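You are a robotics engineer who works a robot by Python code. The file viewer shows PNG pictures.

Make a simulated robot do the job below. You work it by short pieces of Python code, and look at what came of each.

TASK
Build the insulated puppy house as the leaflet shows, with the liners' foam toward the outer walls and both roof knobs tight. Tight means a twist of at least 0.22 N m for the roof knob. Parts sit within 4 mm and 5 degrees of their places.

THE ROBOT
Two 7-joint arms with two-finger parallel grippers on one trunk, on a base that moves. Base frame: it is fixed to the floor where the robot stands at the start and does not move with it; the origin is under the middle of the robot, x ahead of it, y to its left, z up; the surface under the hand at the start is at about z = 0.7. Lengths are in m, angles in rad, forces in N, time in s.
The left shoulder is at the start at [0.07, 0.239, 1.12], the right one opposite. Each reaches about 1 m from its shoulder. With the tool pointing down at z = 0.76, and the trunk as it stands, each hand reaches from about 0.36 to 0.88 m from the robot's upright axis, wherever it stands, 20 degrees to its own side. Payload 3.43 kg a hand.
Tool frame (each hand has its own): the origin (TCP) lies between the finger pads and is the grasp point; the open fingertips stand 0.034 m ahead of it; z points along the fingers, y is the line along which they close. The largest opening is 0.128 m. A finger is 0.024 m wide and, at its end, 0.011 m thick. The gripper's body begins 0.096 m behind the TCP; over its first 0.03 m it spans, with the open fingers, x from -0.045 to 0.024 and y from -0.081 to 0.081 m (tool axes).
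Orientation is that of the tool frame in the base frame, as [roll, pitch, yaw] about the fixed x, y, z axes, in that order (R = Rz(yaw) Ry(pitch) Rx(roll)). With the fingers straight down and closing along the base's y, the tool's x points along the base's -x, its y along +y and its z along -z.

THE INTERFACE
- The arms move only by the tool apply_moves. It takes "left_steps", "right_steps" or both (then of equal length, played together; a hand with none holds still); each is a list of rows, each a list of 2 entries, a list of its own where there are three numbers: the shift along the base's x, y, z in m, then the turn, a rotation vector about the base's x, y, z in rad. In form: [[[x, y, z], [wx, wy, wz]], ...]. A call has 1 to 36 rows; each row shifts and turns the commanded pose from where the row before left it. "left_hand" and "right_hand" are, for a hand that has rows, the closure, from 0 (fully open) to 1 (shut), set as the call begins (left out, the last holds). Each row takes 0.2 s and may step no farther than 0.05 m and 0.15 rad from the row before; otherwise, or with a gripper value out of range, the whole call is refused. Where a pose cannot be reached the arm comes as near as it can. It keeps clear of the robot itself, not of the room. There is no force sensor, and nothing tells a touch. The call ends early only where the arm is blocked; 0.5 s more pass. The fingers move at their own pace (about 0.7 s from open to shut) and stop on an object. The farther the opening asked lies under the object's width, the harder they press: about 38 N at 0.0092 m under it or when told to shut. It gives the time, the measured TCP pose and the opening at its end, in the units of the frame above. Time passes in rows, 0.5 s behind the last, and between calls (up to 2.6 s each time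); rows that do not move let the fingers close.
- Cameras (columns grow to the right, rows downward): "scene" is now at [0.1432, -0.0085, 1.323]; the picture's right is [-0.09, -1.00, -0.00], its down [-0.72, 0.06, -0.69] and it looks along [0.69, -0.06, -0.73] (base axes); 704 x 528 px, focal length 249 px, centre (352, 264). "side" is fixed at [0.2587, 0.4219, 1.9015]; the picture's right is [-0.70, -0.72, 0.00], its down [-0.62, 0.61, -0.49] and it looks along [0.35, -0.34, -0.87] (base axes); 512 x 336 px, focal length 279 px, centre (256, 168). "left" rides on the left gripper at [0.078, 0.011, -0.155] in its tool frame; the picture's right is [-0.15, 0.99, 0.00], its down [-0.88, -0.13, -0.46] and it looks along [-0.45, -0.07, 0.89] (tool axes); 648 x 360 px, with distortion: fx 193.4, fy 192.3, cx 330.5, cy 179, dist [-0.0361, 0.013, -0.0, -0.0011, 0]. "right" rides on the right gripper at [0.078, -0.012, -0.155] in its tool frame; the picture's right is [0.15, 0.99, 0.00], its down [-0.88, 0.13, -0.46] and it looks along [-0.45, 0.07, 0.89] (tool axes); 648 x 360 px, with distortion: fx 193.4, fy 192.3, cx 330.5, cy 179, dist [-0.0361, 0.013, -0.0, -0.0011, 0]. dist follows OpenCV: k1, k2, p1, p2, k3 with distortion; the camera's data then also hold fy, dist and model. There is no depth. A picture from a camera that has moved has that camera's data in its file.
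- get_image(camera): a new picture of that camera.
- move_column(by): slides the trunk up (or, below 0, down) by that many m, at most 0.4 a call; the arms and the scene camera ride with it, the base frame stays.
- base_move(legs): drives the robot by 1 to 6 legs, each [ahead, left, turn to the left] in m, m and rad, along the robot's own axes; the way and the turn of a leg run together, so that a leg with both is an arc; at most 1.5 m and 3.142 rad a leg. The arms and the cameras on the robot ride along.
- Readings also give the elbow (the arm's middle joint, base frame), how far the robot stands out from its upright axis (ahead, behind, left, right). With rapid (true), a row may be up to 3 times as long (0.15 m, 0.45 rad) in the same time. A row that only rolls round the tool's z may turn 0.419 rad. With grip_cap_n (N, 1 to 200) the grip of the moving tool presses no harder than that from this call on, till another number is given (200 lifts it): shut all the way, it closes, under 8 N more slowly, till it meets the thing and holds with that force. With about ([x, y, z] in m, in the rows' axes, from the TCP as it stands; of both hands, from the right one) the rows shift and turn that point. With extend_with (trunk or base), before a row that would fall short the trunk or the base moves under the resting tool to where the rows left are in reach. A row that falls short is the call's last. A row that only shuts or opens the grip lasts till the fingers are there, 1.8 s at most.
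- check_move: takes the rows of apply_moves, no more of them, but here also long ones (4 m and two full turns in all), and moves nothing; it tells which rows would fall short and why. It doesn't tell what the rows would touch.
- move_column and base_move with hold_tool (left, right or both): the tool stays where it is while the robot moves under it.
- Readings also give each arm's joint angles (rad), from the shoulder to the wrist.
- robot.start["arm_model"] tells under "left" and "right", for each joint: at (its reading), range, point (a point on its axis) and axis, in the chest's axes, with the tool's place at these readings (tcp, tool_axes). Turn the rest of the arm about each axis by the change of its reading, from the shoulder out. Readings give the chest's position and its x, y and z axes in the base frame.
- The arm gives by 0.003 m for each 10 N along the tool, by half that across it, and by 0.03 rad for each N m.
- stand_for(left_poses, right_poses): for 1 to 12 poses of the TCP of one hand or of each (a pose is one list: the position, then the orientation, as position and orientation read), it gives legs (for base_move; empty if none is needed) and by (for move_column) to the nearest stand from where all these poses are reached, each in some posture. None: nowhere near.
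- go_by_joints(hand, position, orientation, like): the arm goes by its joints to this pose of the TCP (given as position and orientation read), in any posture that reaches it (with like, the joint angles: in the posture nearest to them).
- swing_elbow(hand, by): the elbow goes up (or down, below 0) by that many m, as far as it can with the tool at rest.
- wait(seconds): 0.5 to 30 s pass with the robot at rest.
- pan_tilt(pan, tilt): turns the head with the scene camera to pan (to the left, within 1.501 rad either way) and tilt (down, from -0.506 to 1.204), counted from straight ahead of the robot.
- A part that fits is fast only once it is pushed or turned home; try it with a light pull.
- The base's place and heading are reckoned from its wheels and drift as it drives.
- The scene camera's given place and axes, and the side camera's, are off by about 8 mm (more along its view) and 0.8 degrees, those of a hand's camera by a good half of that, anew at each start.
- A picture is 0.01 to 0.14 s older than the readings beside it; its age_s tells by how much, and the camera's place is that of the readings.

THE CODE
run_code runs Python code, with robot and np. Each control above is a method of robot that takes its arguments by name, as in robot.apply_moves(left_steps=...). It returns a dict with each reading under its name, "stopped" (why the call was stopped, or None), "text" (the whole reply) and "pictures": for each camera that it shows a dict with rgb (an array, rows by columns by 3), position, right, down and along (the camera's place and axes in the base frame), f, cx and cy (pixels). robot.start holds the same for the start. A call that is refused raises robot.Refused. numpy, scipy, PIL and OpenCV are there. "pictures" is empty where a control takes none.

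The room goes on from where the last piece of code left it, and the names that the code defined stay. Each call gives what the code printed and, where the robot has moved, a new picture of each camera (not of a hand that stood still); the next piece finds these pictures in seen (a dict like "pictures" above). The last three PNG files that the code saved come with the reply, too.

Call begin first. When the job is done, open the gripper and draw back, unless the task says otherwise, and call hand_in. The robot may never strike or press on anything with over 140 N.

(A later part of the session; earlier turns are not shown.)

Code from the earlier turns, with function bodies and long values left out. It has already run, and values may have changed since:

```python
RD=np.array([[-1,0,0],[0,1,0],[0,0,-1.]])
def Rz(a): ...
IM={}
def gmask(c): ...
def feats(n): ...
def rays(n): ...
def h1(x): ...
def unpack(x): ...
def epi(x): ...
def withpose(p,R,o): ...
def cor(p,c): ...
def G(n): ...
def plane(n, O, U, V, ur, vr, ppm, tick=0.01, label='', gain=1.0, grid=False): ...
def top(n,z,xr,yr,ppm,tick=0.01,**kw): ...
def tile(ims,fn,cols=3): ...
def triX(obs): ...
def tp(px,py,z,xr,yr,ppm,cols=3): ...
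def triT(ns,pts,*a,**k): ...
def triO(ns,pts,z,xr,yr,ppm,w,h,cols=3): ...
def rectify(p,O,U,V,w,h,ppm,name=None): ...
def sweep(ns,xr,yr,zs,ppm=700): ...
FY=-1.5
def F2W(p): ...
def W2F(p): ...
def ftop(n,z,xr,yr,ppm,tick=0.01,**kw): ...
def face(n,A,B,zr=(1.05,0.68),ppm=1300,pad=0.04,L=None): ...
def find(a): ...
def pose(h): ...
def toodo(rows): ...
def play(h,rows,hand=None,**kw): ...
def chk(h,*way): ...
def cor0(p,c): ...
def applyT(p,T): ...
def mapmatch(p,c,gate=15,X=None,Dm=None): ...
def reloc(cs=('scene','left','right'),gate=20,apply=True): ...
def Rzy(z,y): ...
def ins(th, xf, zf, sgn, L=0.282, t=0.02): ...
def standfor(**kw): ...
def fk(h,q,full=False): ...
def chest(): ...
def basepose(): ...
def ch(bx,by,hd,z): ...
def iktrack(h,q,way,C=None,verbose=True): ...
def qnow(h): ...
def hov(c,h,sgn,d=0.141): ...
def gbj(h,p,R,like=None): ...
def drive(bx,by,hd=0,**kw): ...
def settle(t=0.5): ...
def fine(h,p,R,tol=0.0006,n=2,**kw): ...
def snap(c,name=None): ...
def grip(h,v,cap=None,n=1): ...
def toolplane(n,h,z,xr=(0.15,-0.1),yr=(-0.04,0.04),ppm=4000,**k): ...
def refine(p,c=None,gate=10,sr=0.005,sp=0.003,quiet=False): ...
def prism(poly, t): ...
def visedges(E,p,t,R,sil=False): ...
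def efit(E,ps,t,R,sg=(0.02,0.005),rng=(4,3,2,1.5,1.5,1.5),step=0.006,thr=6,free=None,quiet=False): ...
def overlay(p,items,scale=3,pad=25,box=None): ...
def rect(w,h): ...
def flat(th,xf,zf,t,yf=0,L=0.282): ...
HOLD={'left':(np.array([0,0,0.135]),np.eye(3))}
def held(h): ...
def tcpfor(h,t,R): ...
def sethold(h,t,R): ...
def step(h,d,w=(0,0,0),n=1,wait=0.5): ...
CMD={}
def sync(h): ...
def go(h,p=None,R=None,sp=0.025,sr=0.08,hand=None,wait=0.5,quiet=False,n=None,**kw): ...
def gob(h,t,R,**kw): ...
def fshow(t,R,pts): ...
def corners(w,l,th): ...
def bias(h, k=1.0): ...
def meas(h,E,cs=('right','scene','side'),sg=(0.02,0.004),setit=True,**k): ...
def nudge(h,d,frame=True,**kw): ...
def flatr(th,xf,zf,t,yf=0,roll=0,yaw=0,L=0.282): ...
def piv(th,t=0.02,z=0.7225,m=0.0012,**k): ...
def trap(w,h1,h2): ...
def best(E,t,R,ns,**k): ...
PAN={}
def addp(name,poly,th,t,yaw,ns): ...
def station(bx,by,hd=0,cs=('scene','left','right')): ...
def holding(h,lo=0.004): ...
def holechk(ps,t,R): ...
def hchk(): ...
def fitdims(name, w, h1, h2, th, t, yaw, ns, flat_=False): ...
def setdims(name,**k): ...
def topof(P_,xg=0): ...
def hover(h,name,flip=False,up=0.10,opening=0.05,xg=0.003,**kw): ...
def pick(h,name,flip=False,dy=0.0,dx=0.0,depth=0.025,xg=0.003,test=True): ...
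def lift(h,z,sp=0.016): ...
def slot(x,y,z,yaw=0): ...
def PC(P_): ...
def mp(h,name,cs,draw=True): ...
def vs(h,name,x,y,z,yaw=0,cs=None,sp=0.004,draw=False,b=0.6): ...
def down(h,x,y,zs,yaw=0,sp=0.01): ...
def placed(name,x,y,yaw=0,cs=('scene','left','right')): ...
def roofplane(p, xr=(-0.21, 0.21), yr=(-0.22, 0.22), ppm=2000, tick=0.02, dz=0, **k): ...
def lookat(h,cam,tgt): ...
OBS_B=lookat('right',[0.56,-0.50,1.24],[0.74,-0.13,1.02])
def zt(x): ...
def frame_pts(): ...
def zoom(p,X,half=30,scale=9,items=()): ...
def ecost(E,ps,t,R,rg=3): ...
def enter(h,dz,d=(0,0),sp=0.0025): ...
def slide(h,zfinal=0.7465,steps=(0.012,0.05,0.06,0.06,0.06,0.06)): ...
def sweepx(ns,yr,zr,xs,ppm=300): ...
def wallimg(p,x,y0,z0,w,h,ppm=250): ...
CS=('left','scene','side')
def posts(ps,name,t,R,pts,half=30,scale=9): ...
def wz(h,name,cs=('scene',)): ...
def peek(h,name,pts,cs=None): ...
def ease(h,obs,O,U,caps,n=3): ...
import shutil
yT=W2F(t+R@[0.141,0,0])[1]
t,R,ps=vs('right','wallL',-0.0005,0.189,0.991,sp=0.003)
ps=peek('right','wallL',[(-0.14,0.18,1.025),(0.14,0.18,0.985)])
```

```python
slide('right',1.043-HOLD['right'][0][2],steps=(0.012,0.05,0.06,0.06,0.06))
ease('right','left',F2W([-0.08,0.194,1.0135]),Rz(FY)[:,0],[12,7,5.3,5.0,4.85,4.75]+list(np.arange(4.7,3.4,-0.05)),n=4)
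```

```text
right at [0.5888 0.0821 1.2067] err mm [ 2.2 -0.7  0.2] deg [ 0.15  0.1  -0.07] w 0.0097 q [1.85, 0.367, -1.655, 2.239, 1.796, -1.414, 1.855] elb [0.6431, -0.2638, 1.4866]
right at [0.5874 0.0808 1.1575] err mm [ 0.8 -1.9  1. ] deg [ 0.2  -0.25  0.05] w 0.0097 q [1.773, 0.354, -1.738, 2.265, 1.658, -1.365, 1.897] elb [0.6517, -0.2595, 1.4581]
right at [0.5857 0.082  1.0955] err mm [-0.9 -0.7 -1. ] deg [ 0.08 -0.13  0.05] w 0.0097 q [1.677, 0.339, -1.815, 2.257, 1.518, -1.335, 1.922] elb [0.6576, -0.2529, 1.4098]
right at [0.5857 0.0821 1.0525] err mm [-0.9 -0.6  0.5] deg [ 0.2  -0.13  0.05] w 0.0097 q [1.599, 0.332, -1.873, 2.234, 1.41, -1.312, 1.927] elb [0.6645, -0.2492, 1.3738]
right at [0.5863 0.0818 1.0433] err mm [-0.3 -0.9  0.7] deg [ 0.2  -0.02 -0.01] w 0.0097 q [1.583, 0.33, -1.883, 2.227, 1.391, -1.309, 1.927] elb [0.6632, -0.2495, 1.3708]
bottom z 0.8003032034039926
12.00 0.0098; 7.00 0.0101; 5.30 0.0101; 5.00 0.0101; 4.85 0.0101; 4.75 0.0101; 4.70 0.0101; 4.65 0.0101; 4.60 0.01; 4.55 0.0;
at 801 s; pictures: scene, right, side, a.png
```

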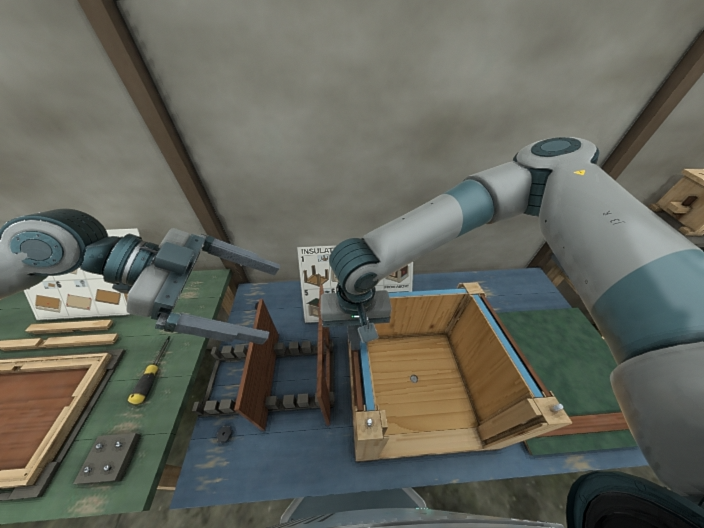

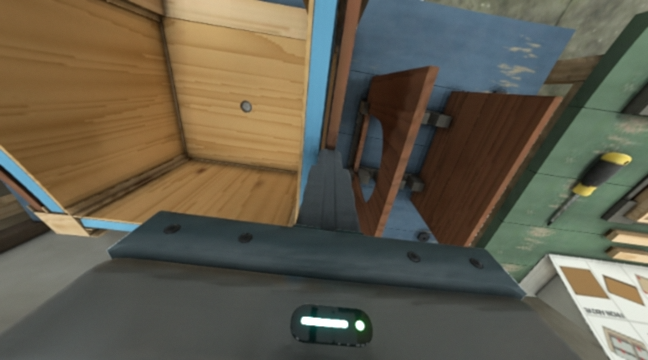

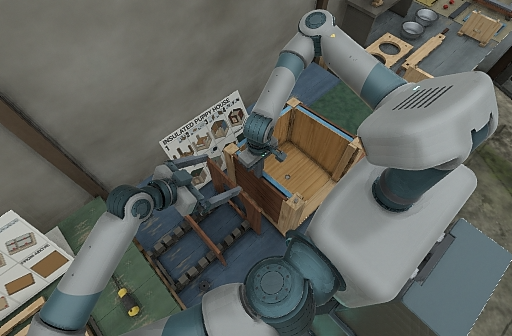

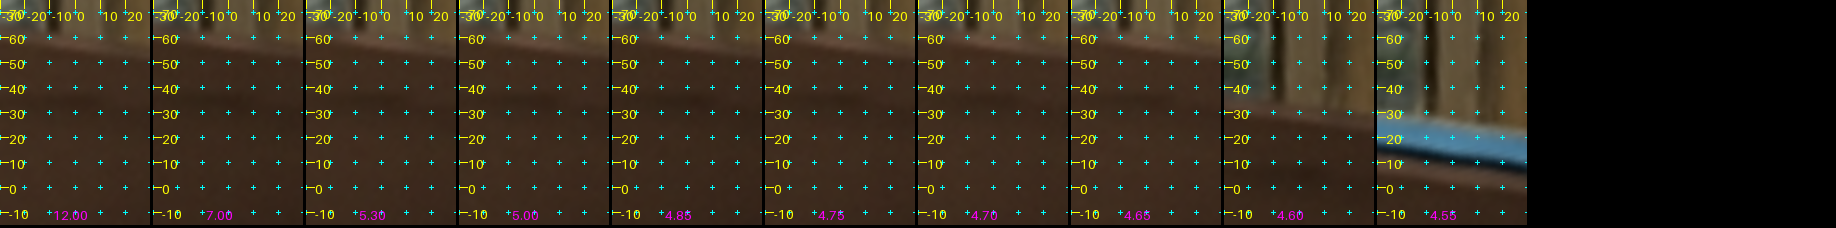

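```python
go('right',CMD['right'][0]+[0,0,0.11],sp=0.015,hand=1-0.06/0.128,grip_cap_n=200)
ps=placed('wallL',0,0.189,0); shutil.copy('a.png','b.png'); IM['rL']=ps[2]; IM['scL']=ps[0]
ims=[]
ims+=fitdims('wallB',0.302,0.231,0.231,0.010,[0.644,0.3515,0.711],-1.6,['rL','scL','l5','l4','l7','l8','l6'])
ims+=fitdims('door',0.302,0.28,0.28,0.010,[0.64,0.163,0.711],-1.6,['rL','lL','scL','l4','l5','l8','l17'])
tile(ims,'a.png',3)
```

```text
right at [0.5854 0.0833 1.1534] err mm [-1.2  0.6  0.8] deg [-0.09  0.22 -0.01] w 0.0599 q [1.787, 0.351, -1.731, 2.255, 1.684, -1.37, 1.887] elb [0.6505, -0.2581, 1.4523]
wallB
efit n [115, 220, 144, 135, 86, 166, 129] med px 0.22 change (body axes) deg [ 0.07 -0.04 -0.06] mm [-0.1  0.2  0.1] sd [0.06 0.12 0.05] [0.3 0.2 0.3]
[0.6441 0.3517 0.7109] yaw/lean [-0.07 -0.04 -1.54]
door
efit n [183, 103, 153, 121, 112, 208, 152] med px 0.19 change (body axes) deg [ 0.   -0.01 -0.03] mm [ 0.4  0.9 -1.8] sd [0.05 0.08 0.05] [0.3 0.2 0.2]
[0.6396 0.1639 0.7128] yaw/lean [-0.   -0.01 -1.57]
at 803 s; pictures: scene, right, side, b.png, a.png
```

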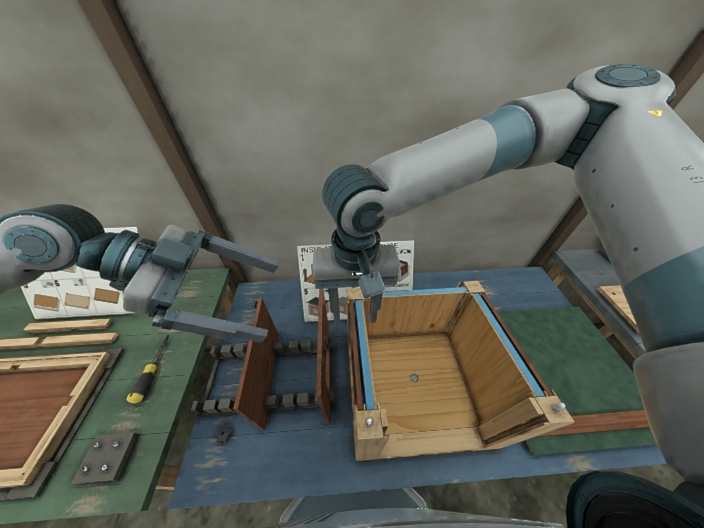

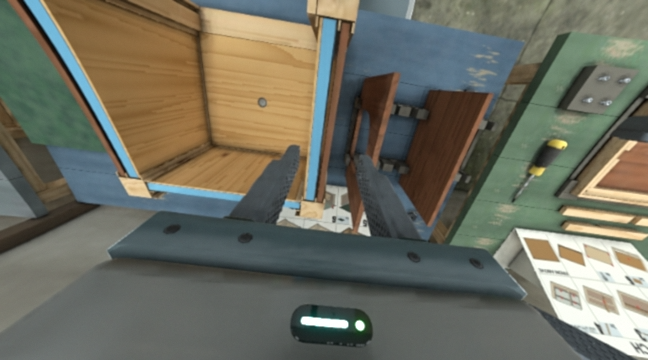

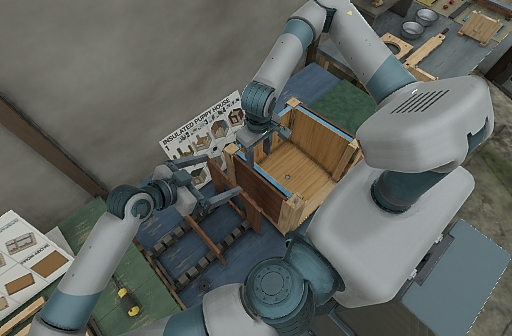

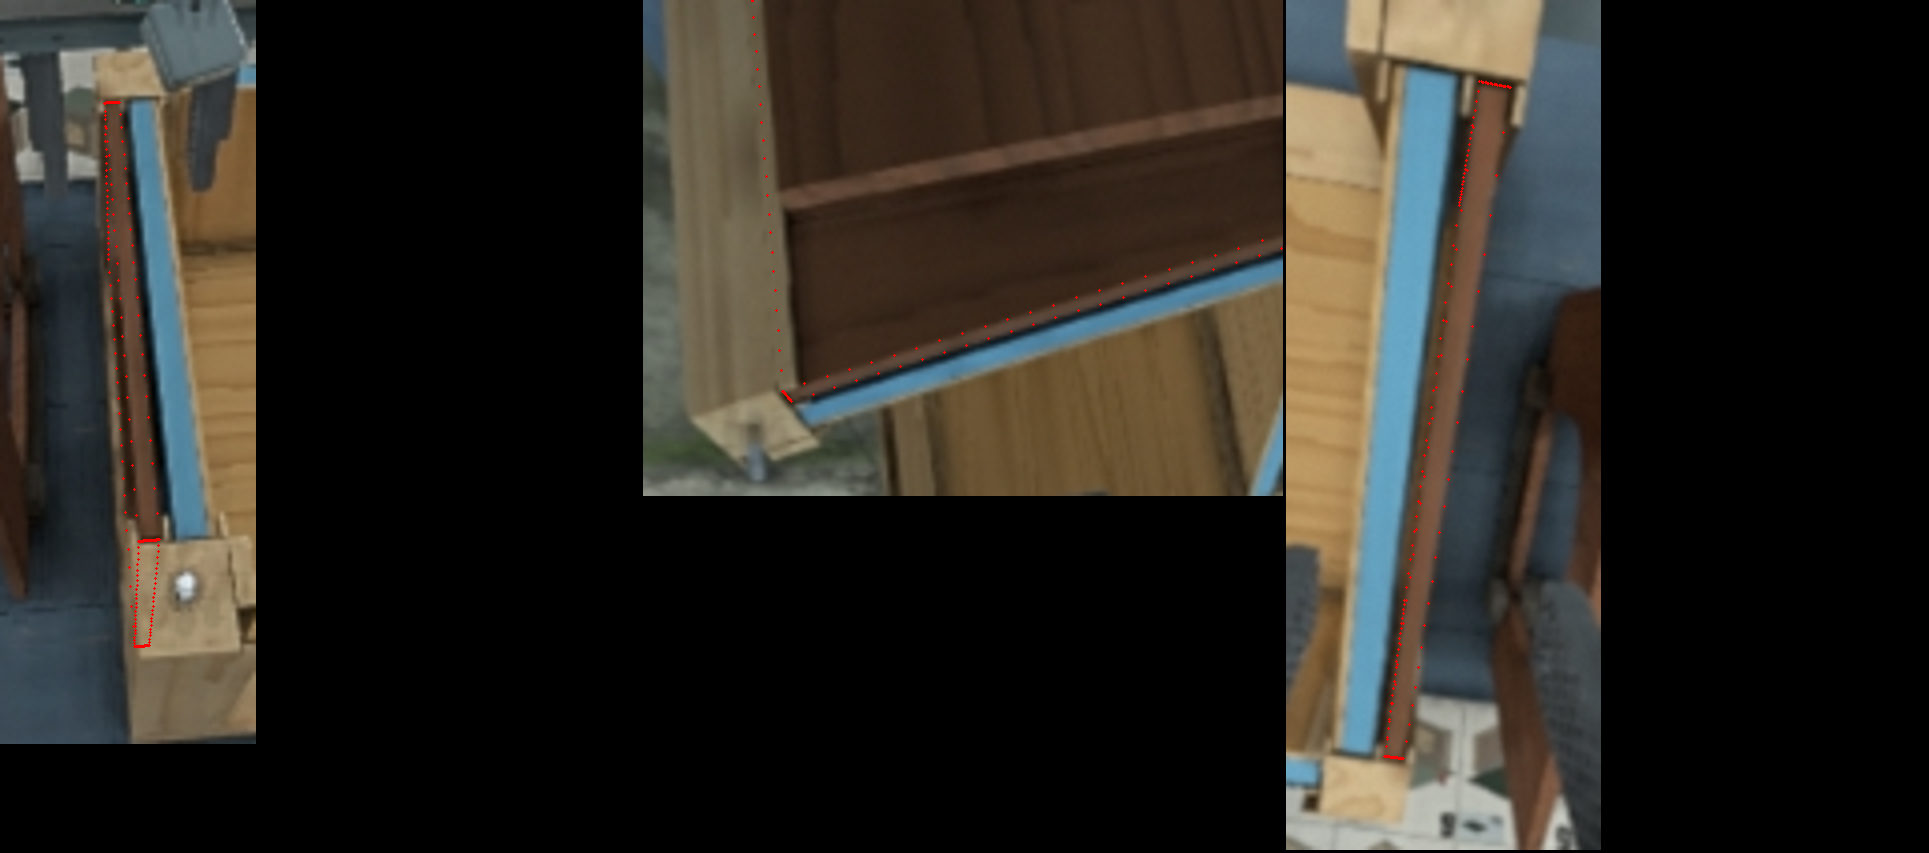

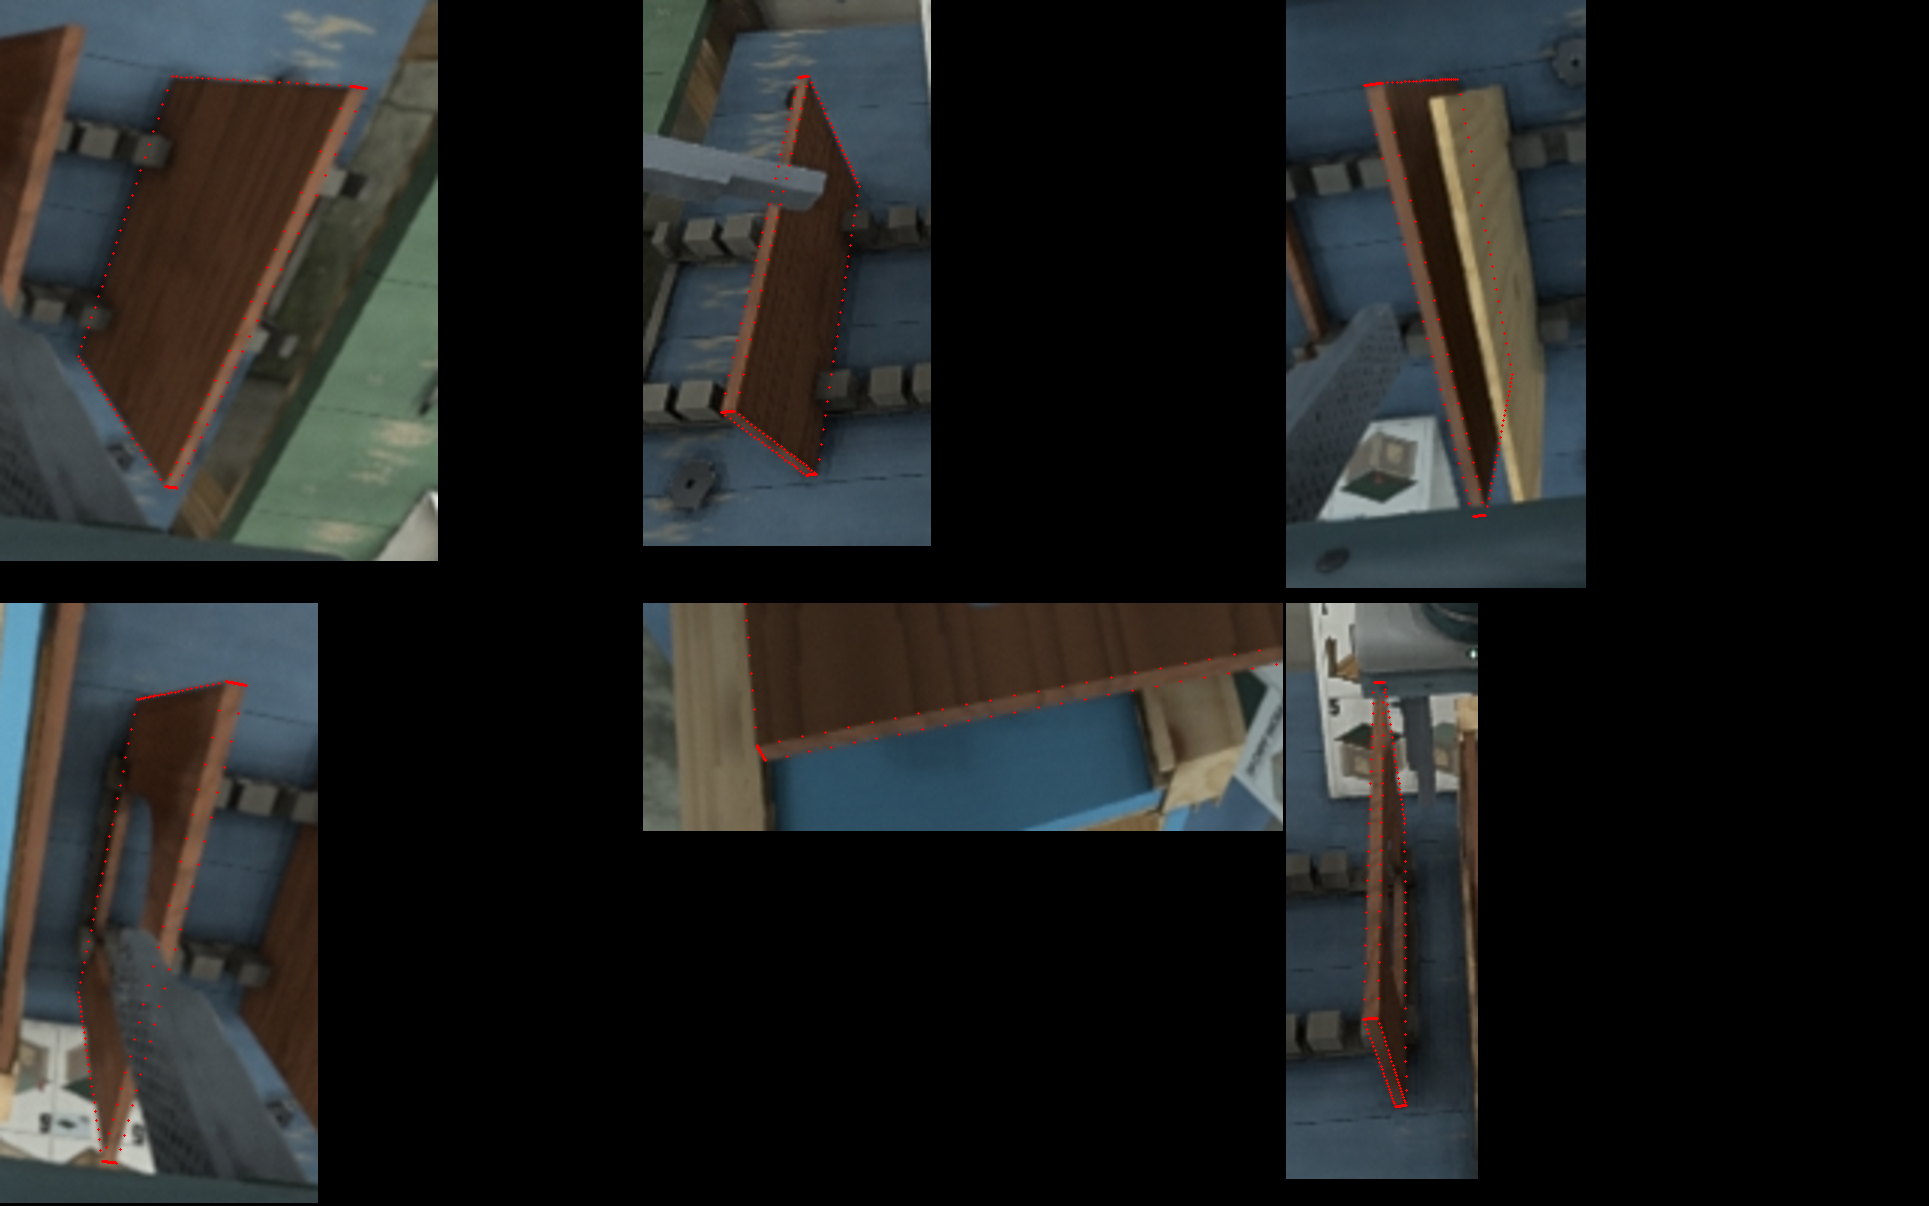

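```python
setdims('door',h1=0.281,h2=0.281); PAN['door']['t']=np.array([0.6396,0.1639,0.7115]); PAN['door']['R']=Rz(-1.55)@RD; PAN['wallB']['R']=Rz(-1.55)@RD
go('right',[0.60,0.0,1.24],sp=0.025,wait=0,quiet=True)
go('right',[0.66,-0.18,1.25],Rz(60)@RD,sp=0.025,sr=0.12,hand=0.0)
go('left',[0.66,0.42,1.22],Rz(-1.5)@RD,sp=0.025,sr=0.12,hand=1-0.04/0.128)
station(0.105,-0.05,0)
p=hover('left','wallB',False,up=0.11,opening=0.04,xg=0.0,sp=0.02)
```

```text
right at [ 0.6581 -0.1816  1.2497] err mm [-1.9 -1.6 -0.3] deg [ 0.25  0.09 -0.27] w 0.1281 q [1.808, 1.016, -1.529, 2.154, 1.812, -1.695, 0.098] elb [0.4862, -0.4794, 1.4309]
left at [0.6589 0.4209 1.2191] err mm [-1.1  0.9 -0.9] deg [ 0.1   0.17 -0.09] w 0.0403 q [1.604, 1.054, -1.332, 2.189, 1.74, -1.784, 1.143] elb [0.5133, 0.6981, 1.3824]
base [ 0.1079 -0.0454  0.3958]
reloc n [173, 173, 33] med px 0.27 yaw deg 0.026 shift mm [1.58 0.74]
reloc n [164, 147, 30] med px 0.21 yaw deg 0.001 shift mm [0.04 0.08]
base [ 0.1095 -0.0448  0.4221]
left at [0.644  0.352  1.0519] err mm [-0.1  0.3 -0. ] deg [-0.21  0.01 -0.12] w 0.0403 q [1.323, 1.129, -1.461, 1.939, 1.431, -1.497, 0.77] elb [0.3951, 0.5671, 1.3194]
at 820 s; pictures: scene, right, left, side, a.png
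```

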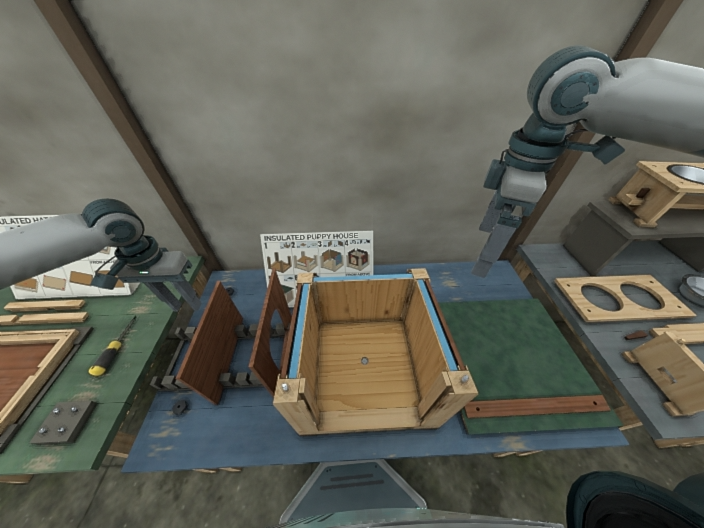

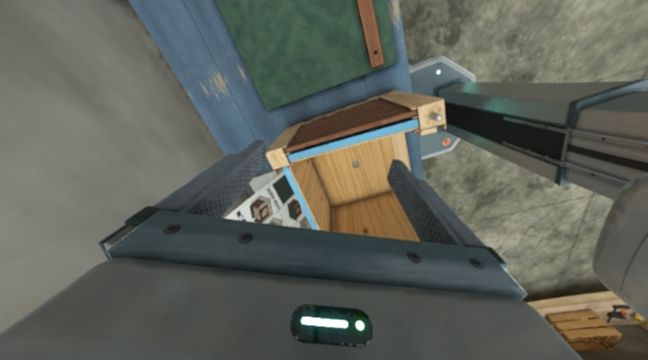

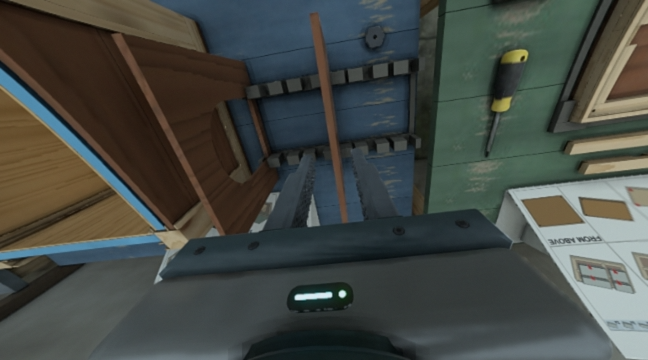

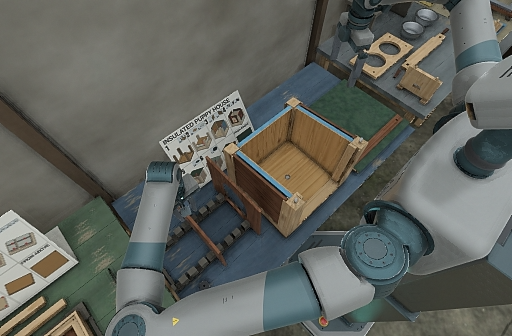

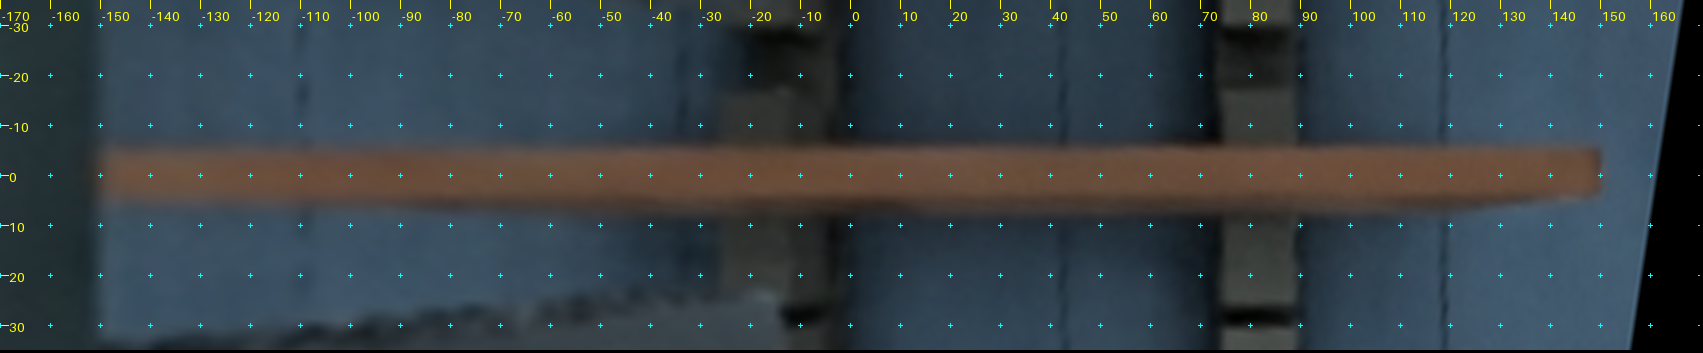

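```python
IM['lB']=refine(p)
g,Rt=pick('left','wallB',False,dy=-0.0006,dx=-0.0005,depth=0.013,xg=0.0)
lift('left',1.27)
go('right',*OBS_B,sp=0.025,sr=0.1)
go('left',[0.74,0.15,1.28],Rz(-60)@RD,sp=0.016,sr=0.07); holding('left')
gob('left',*slot(0.1793,0,1.04,-90),sp=0.016,sr=0.06); holding('left')
CS=('right','scene','side')
t,R,ps=mp('left','wallB',CS)
```

```text
refine left inl 44 / 71 rot [ 0.09  0.08 -0.07] pos [-0.1 -0.3  0.6]
left at [0.6467 0.3529 0.9305] err mm [2.2 1.8 1.6] deg [-0.38  0.07 -0.01] w 0.0403 q [1.14, 1.063, -1.538, 1.812, 1.279, -1.286, 0.747] elb [0.4025, 0.5502, 1.2688]
left width 0.0202 [0.6467 0.3533 0.9304]
left width 0.0097 [0.6467 0.3528 0.9305]
hold [  1.9  -1.7 219.6] [-0.03 -0.06  0.05]
right at [ 0.628  -0.3429  1.231 ] err mm [-0.8 -0.1  0.5] deg [ 0.02 -0.12 -0.13] w 0.1281 q [1.389, 1.511, -1.454, 2.157, 2.26, -0.621, -0.866] elb [0.242, -0.7124, 1.3612]
left at [0.7411 0.1501 1.2803] err mm [1.1 0.1 0.3] deg [-0.34 -0.09  0.06] w 0.0097 q [1.761, 0.609, -1.447, 1.62, 1.74, -1.785, -0.021] elb [0.5487, 0.409, 1.4388]
left at [ 0.7692 -0.1165  1.2598] err mm [ 5.6 -1.8  0.2] deg [-0.11  0.12 -0.12] w 0.0097 q [1.721, 0.028, -1.447, 1.189, 1.665, -1.742, -0.431] elb [0.6098, 0.1729, 1.4378]
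refine right inl 30 / 34 rot [ 0.13  0.07 -0.02] pos [-0.2  0.6 -0.4]
refine scene inl 73 / 98 rot [ 0.01 -0.01  0.  ] pos [-0.3  1.  -0.7]
efit n [167, 187, 134] med px 0.21 change (body axes) deg [-0.35 -0.    0.15] mm [ 0.4  2.8 -2.3] sd [0.12 0.11 0.1 ] [0.3 0.3 0.2]
hold [  2.3   1.1 217.3] [-0.38 -0.06  0.19]
botT [ 188.1  149.4 1042.2]
botS [ 186.7 -152.6 1042.8]
topT [ 187.2  149.8 1273.2]
topS [ 185.8 -152.1 1273.8]
at 848 s; pictures: scene, right, left, side, a.png
```

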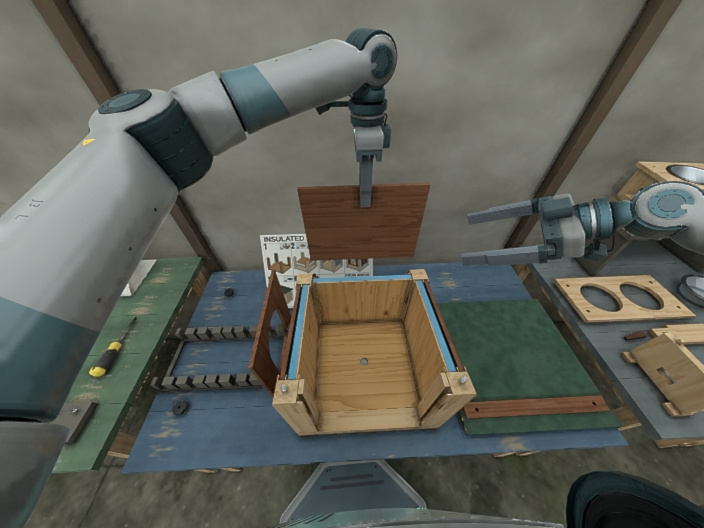

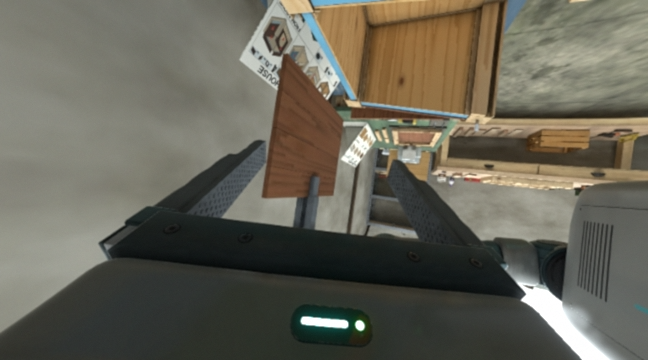

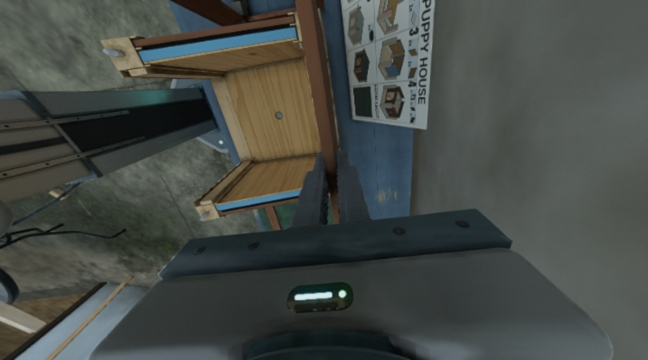

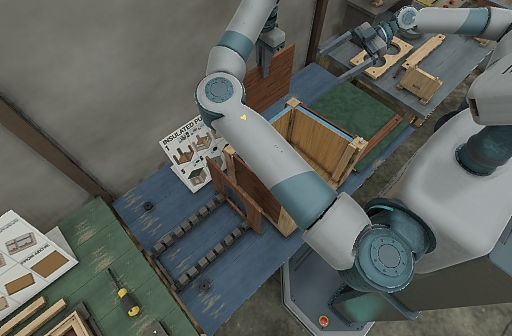

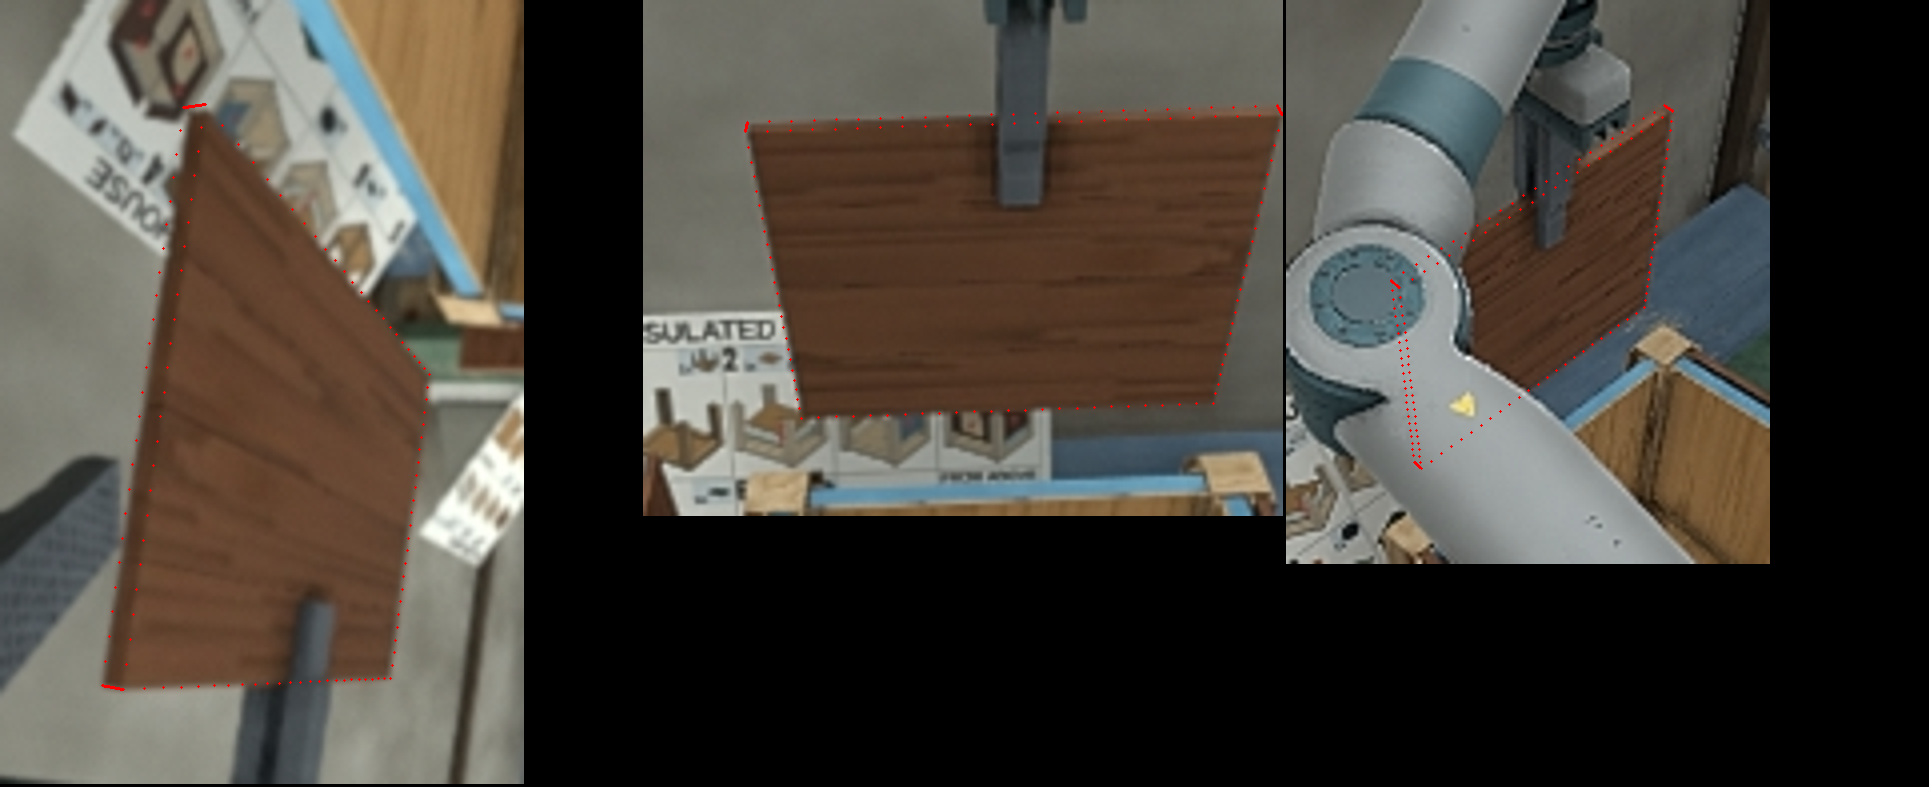

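```python
print({k:PAN['linerB'][k] for k in('w','h1','h2')})
ecost(PAN['wallB']['E'],ps[:2],t,R)
t,R,ps=vs('left','wallB',0.1793,0,0.995,-90,sp=0.008,b=0.8)
t,R,ps=vs('left','wallB',0.1793,0,0.988,-90)
PB=[(0.178,-0.15,0.985),(0.178,0.15,0.985)]
posts(ps,'wallB',t,R,PB)
```

```text
{'w': 0.302, 'h1': 0.235, 'h2': 0.235}
right [-151.   -5.    0.] [151.  -5.   0.] sil outward px [ 0.   -0.25  0.  ] mm/px 2.5
right [151.  -5.   0.] [ 151.   -5. -231.] sil outward px [ 0.5   0.   -0.25] mm/px 3.0
right [ 151.   -5. -231.] [-151.   -5. -231.] sil outward px [0.   0.25 0.  ] mm/px 2.3
right [-151.    5. -231.] [-151.    5.    0.] sil outward px [-0.25 -0.75 -1.  ] mm/px 1.7
right [-151.   -5. -231.] [-151.   -5.    0.] in outward px [0.25 3.   3.  ] mm/px 1.6
scene [-151.   -5.    0.] [151.  -5.   0.] sil outward px [-0.25  0.    0.25] mm/px 2.9
scene [151.  -5.   0.] [ 151.   -5. -231.] sil outward px [-0.25 -0.38 -0.5 ] mm/px 2.6
scene [ 151.    5. -231.] [-151.    5. -231.] sil outward px [-0.5  -0.25 -2.25] mm/px 2.4
scene [ 151.   -5. -231.] [-151.   -5. -231.] in outward px [1.75 1.88 0.  ] mm/px 2.4
scene [-151.   -5. -231.] [-151.   -5.    0.] sil outward px [0. 0. 0.] mm/px 2.7
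left at [ 0.7613 -0.1139  1.2135] err mm [-0.8  1.1  1.2] deg [-0.12 -0.23 -0.26] w 0.0097 q [1.669, 0.054, -1.491, 1.264, 1.637, -1.681, -0.393] elb [0.6144, 0.1821, 1.416]
refine right inl 18 / 20 rot [0.05 0.02 0.03] pos [ 0.   0.8 -0.1]
refine scene inl 63 / 97 rot [-0.03  0.01  0.01] pos [ 0.2  1.5 -1. ]
efit n [179, 195, 135] med px 0.21 change (body axes) deg [-0.09 -0.12  0.01] mm [-0.1  1.2  1.5] sd [0.11 0.12 0.1 ] [0.4 0.3 0.3]
hold [  2.2   2.3 218.8] [-0.47 -0.18  0.2 ]
botT [181.1 151.5 994.1]
botS [ 179.7 -150.5  995.4]
topT [ 179.8  152.5 1225.1]
topS [ 178.4 -149.5 1226.4]
left at [ 0.7613 -0.1151  1.2072] err mm [0.  0.3 0.4] deg [-0.01  0.14  0.18] w 0.0097 q [1.658, 0.051, -1.492, 1.255, 1.637, -1.679, -0.389] elb [0.6138, 0.1813, 1.4067]
refine right inl 18 / 20 rot [0.05 0.02 0.03] pos [-0.1  0.7 -0. ]
refine scene inl 63 / 90 rot [-0.01  0.01  0.01] pos [ 0.1  1.1 -0.7]
efit n [177, 188, 135] med px 0.21 change (body axes) deg [ 0.12 -0.14 -0.03] mm [-0.2 -0.9  0.1] sd [0.11 0.12 0.1 ] [0.4 0.3 0.3]
hold [  2.    1.5 219. ] [-0.35 -0.32  0.18]
botT [177.4 151.  987.9]
botS [ 178.5 -151.   988.6]
topT [ 178.4  151.6 1218.9]
topS [ 179.5 -150.4 1219.6]
at 853 s; pictures: scene, left, side, a.png
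```

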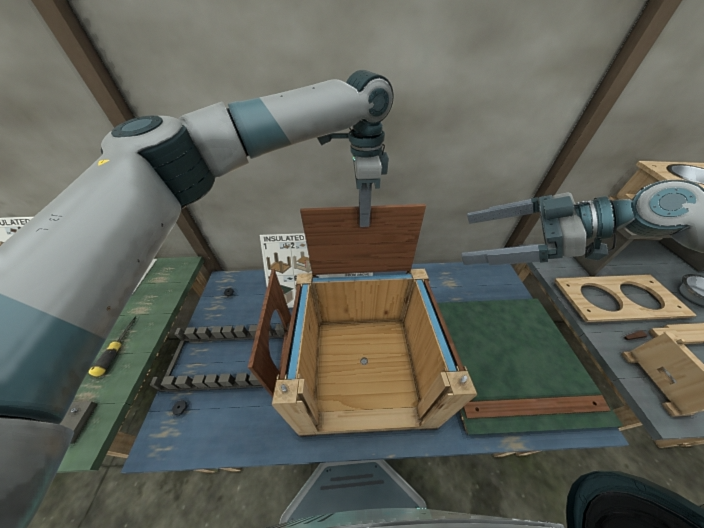

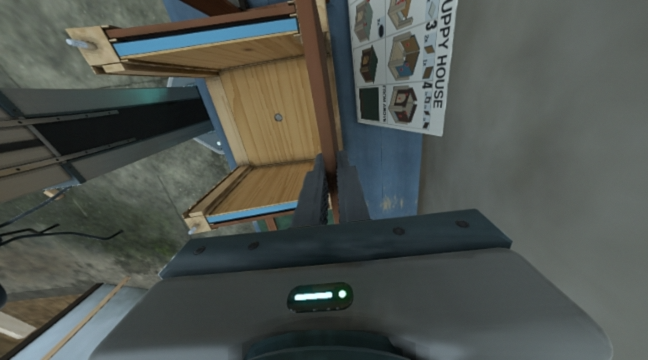

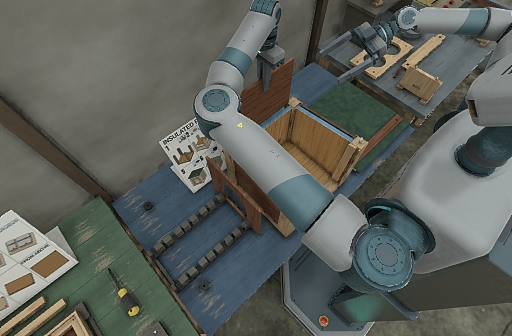

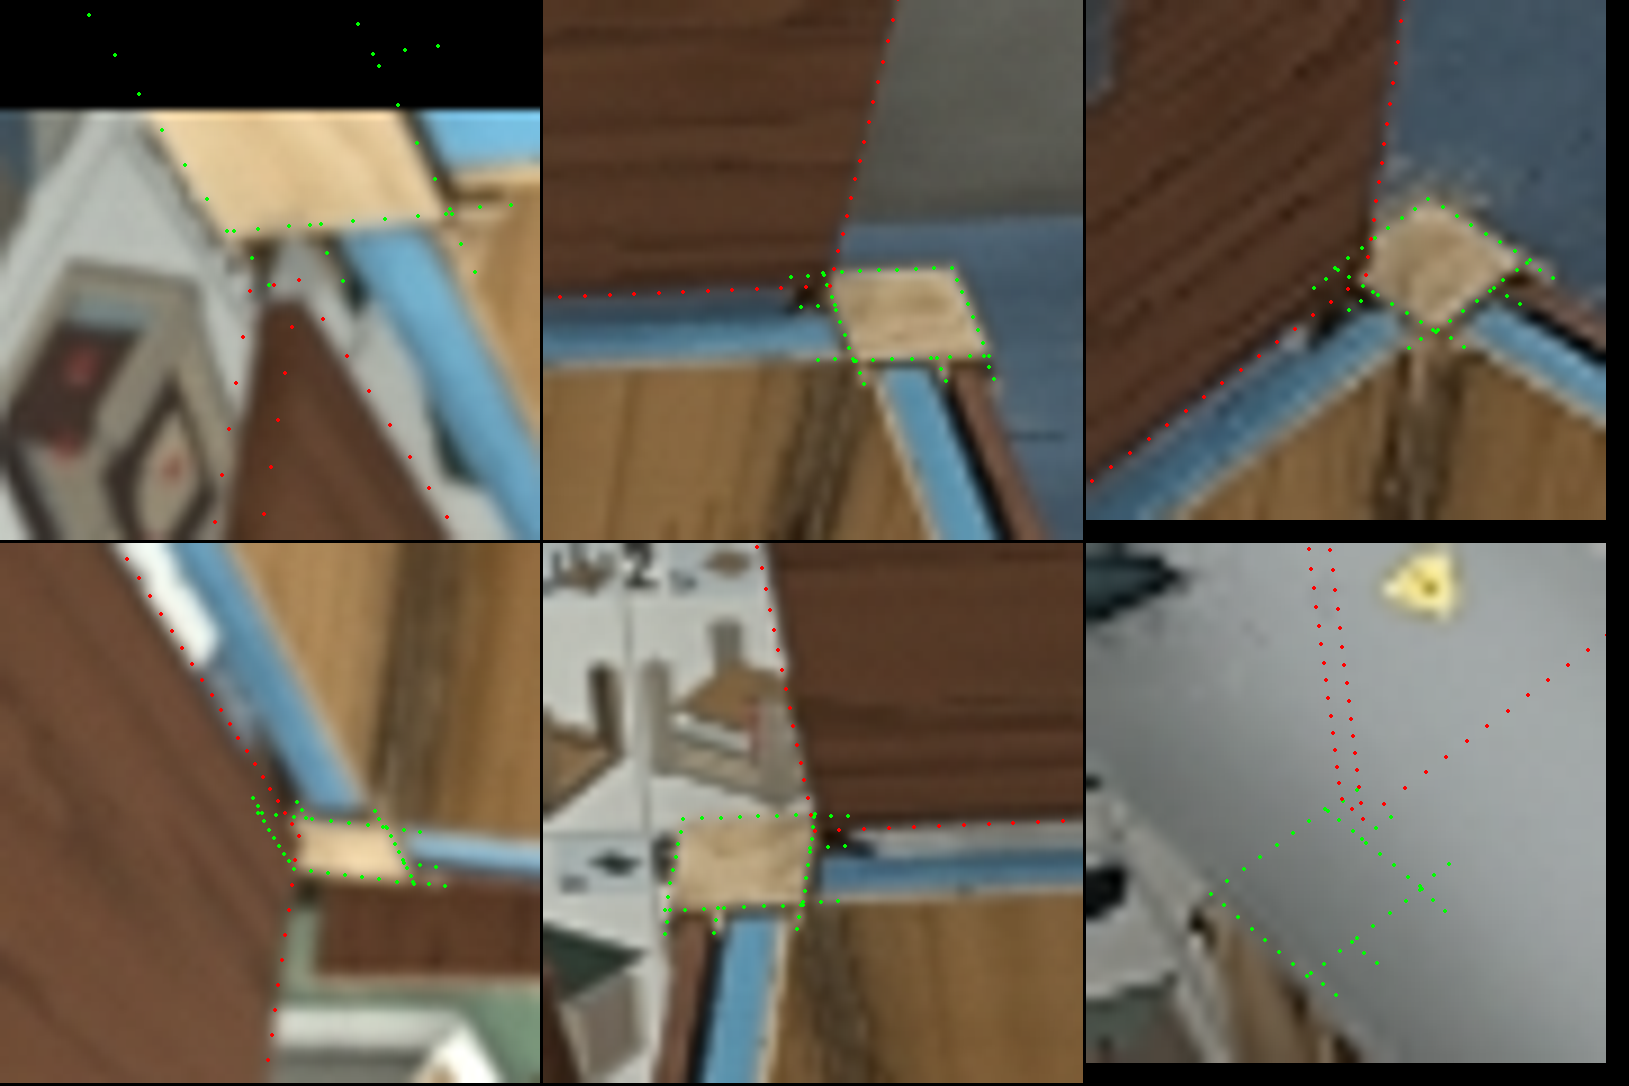

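```python
nudge('left',[0.0014,0,-0.002],sp=0.002)
t,R,ps=mp('left','wallB',CS,False)
xs=[W2F(t+R@[s*0.151,0,0])[0] for s in(1,-1)]
if max(abs(np.array(xs)-0.1793))<0.0013:
    enter('left',0.011)
    t,R,ps=mp('left','wallB',CS,False)
posts(ps,'wallB',t,R,PB)
```

```text
left at [ 0.7624 -0.1134  1.2065] err mm [-0.3  2.   1.7] deg [-0.01  0.14  0.18] w 0.0097 q [1.656, 0.051, -1.492, 1.251, 1.635, -1.677, -0.393] elb [0.6109, 0.1797, 1.4052]
refine right inl 21 / 24 rot [0.04 0.02 0.03] pos [ 0.1  0.8 -0.3]
refine scene inl 59 / 82 rot [-0.01  0.    0.02] pos [-0.1  1.  -0.8]
efit n [170, 190, 132] med px 0.20 change (body axes) deg [-0.03  0.01 -0.08] mm [-1.3  0.5  1.1] sd [0.1  0.12 0.1 ] [0.4 0.3 0.3]
hold [  0.7   1.9 220. ] [-0.38 -0.31  0.1 ]
botT [178.7 151.5 986.1]
botS [ 180.2 -150.5  986.8]
topT [ 179.6  152.  1217.1]
topS [ 181.1 -150.  1217.8]
entered mm [-1.3 -2.4 -9.4] of 11.0 turn deg [ 0.57 -0.01 -0.06]
refine right inl 18 / 19 rot [0.05 0.02 0.03] pos [ 0.   1.  -0.1]
refine scene inl 69 / 88 rot [-0.02 -0.03 -0.01] pos [-0.4  1.6 -1.1]
efit n [172, 186, 131] med px 0.24 change (body axes) deg [0.08 0.22 0.16] mm [ 1.8  0.7 -0.3] sd [0.12 0.12 0.11] [0.4 0.4 0.3]
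hold [  2.5   2.6 219.8] [-0.3  -0.09  0.26]
botT [179.1 153.  979. ]
botS [ 179.5 -149.   975.5]
topT [ 179.5  150.4 1210. ]
topS [ 179.8 -151.6 1206.5]
at 857 s; pictures: scene, left, side, a.png
```

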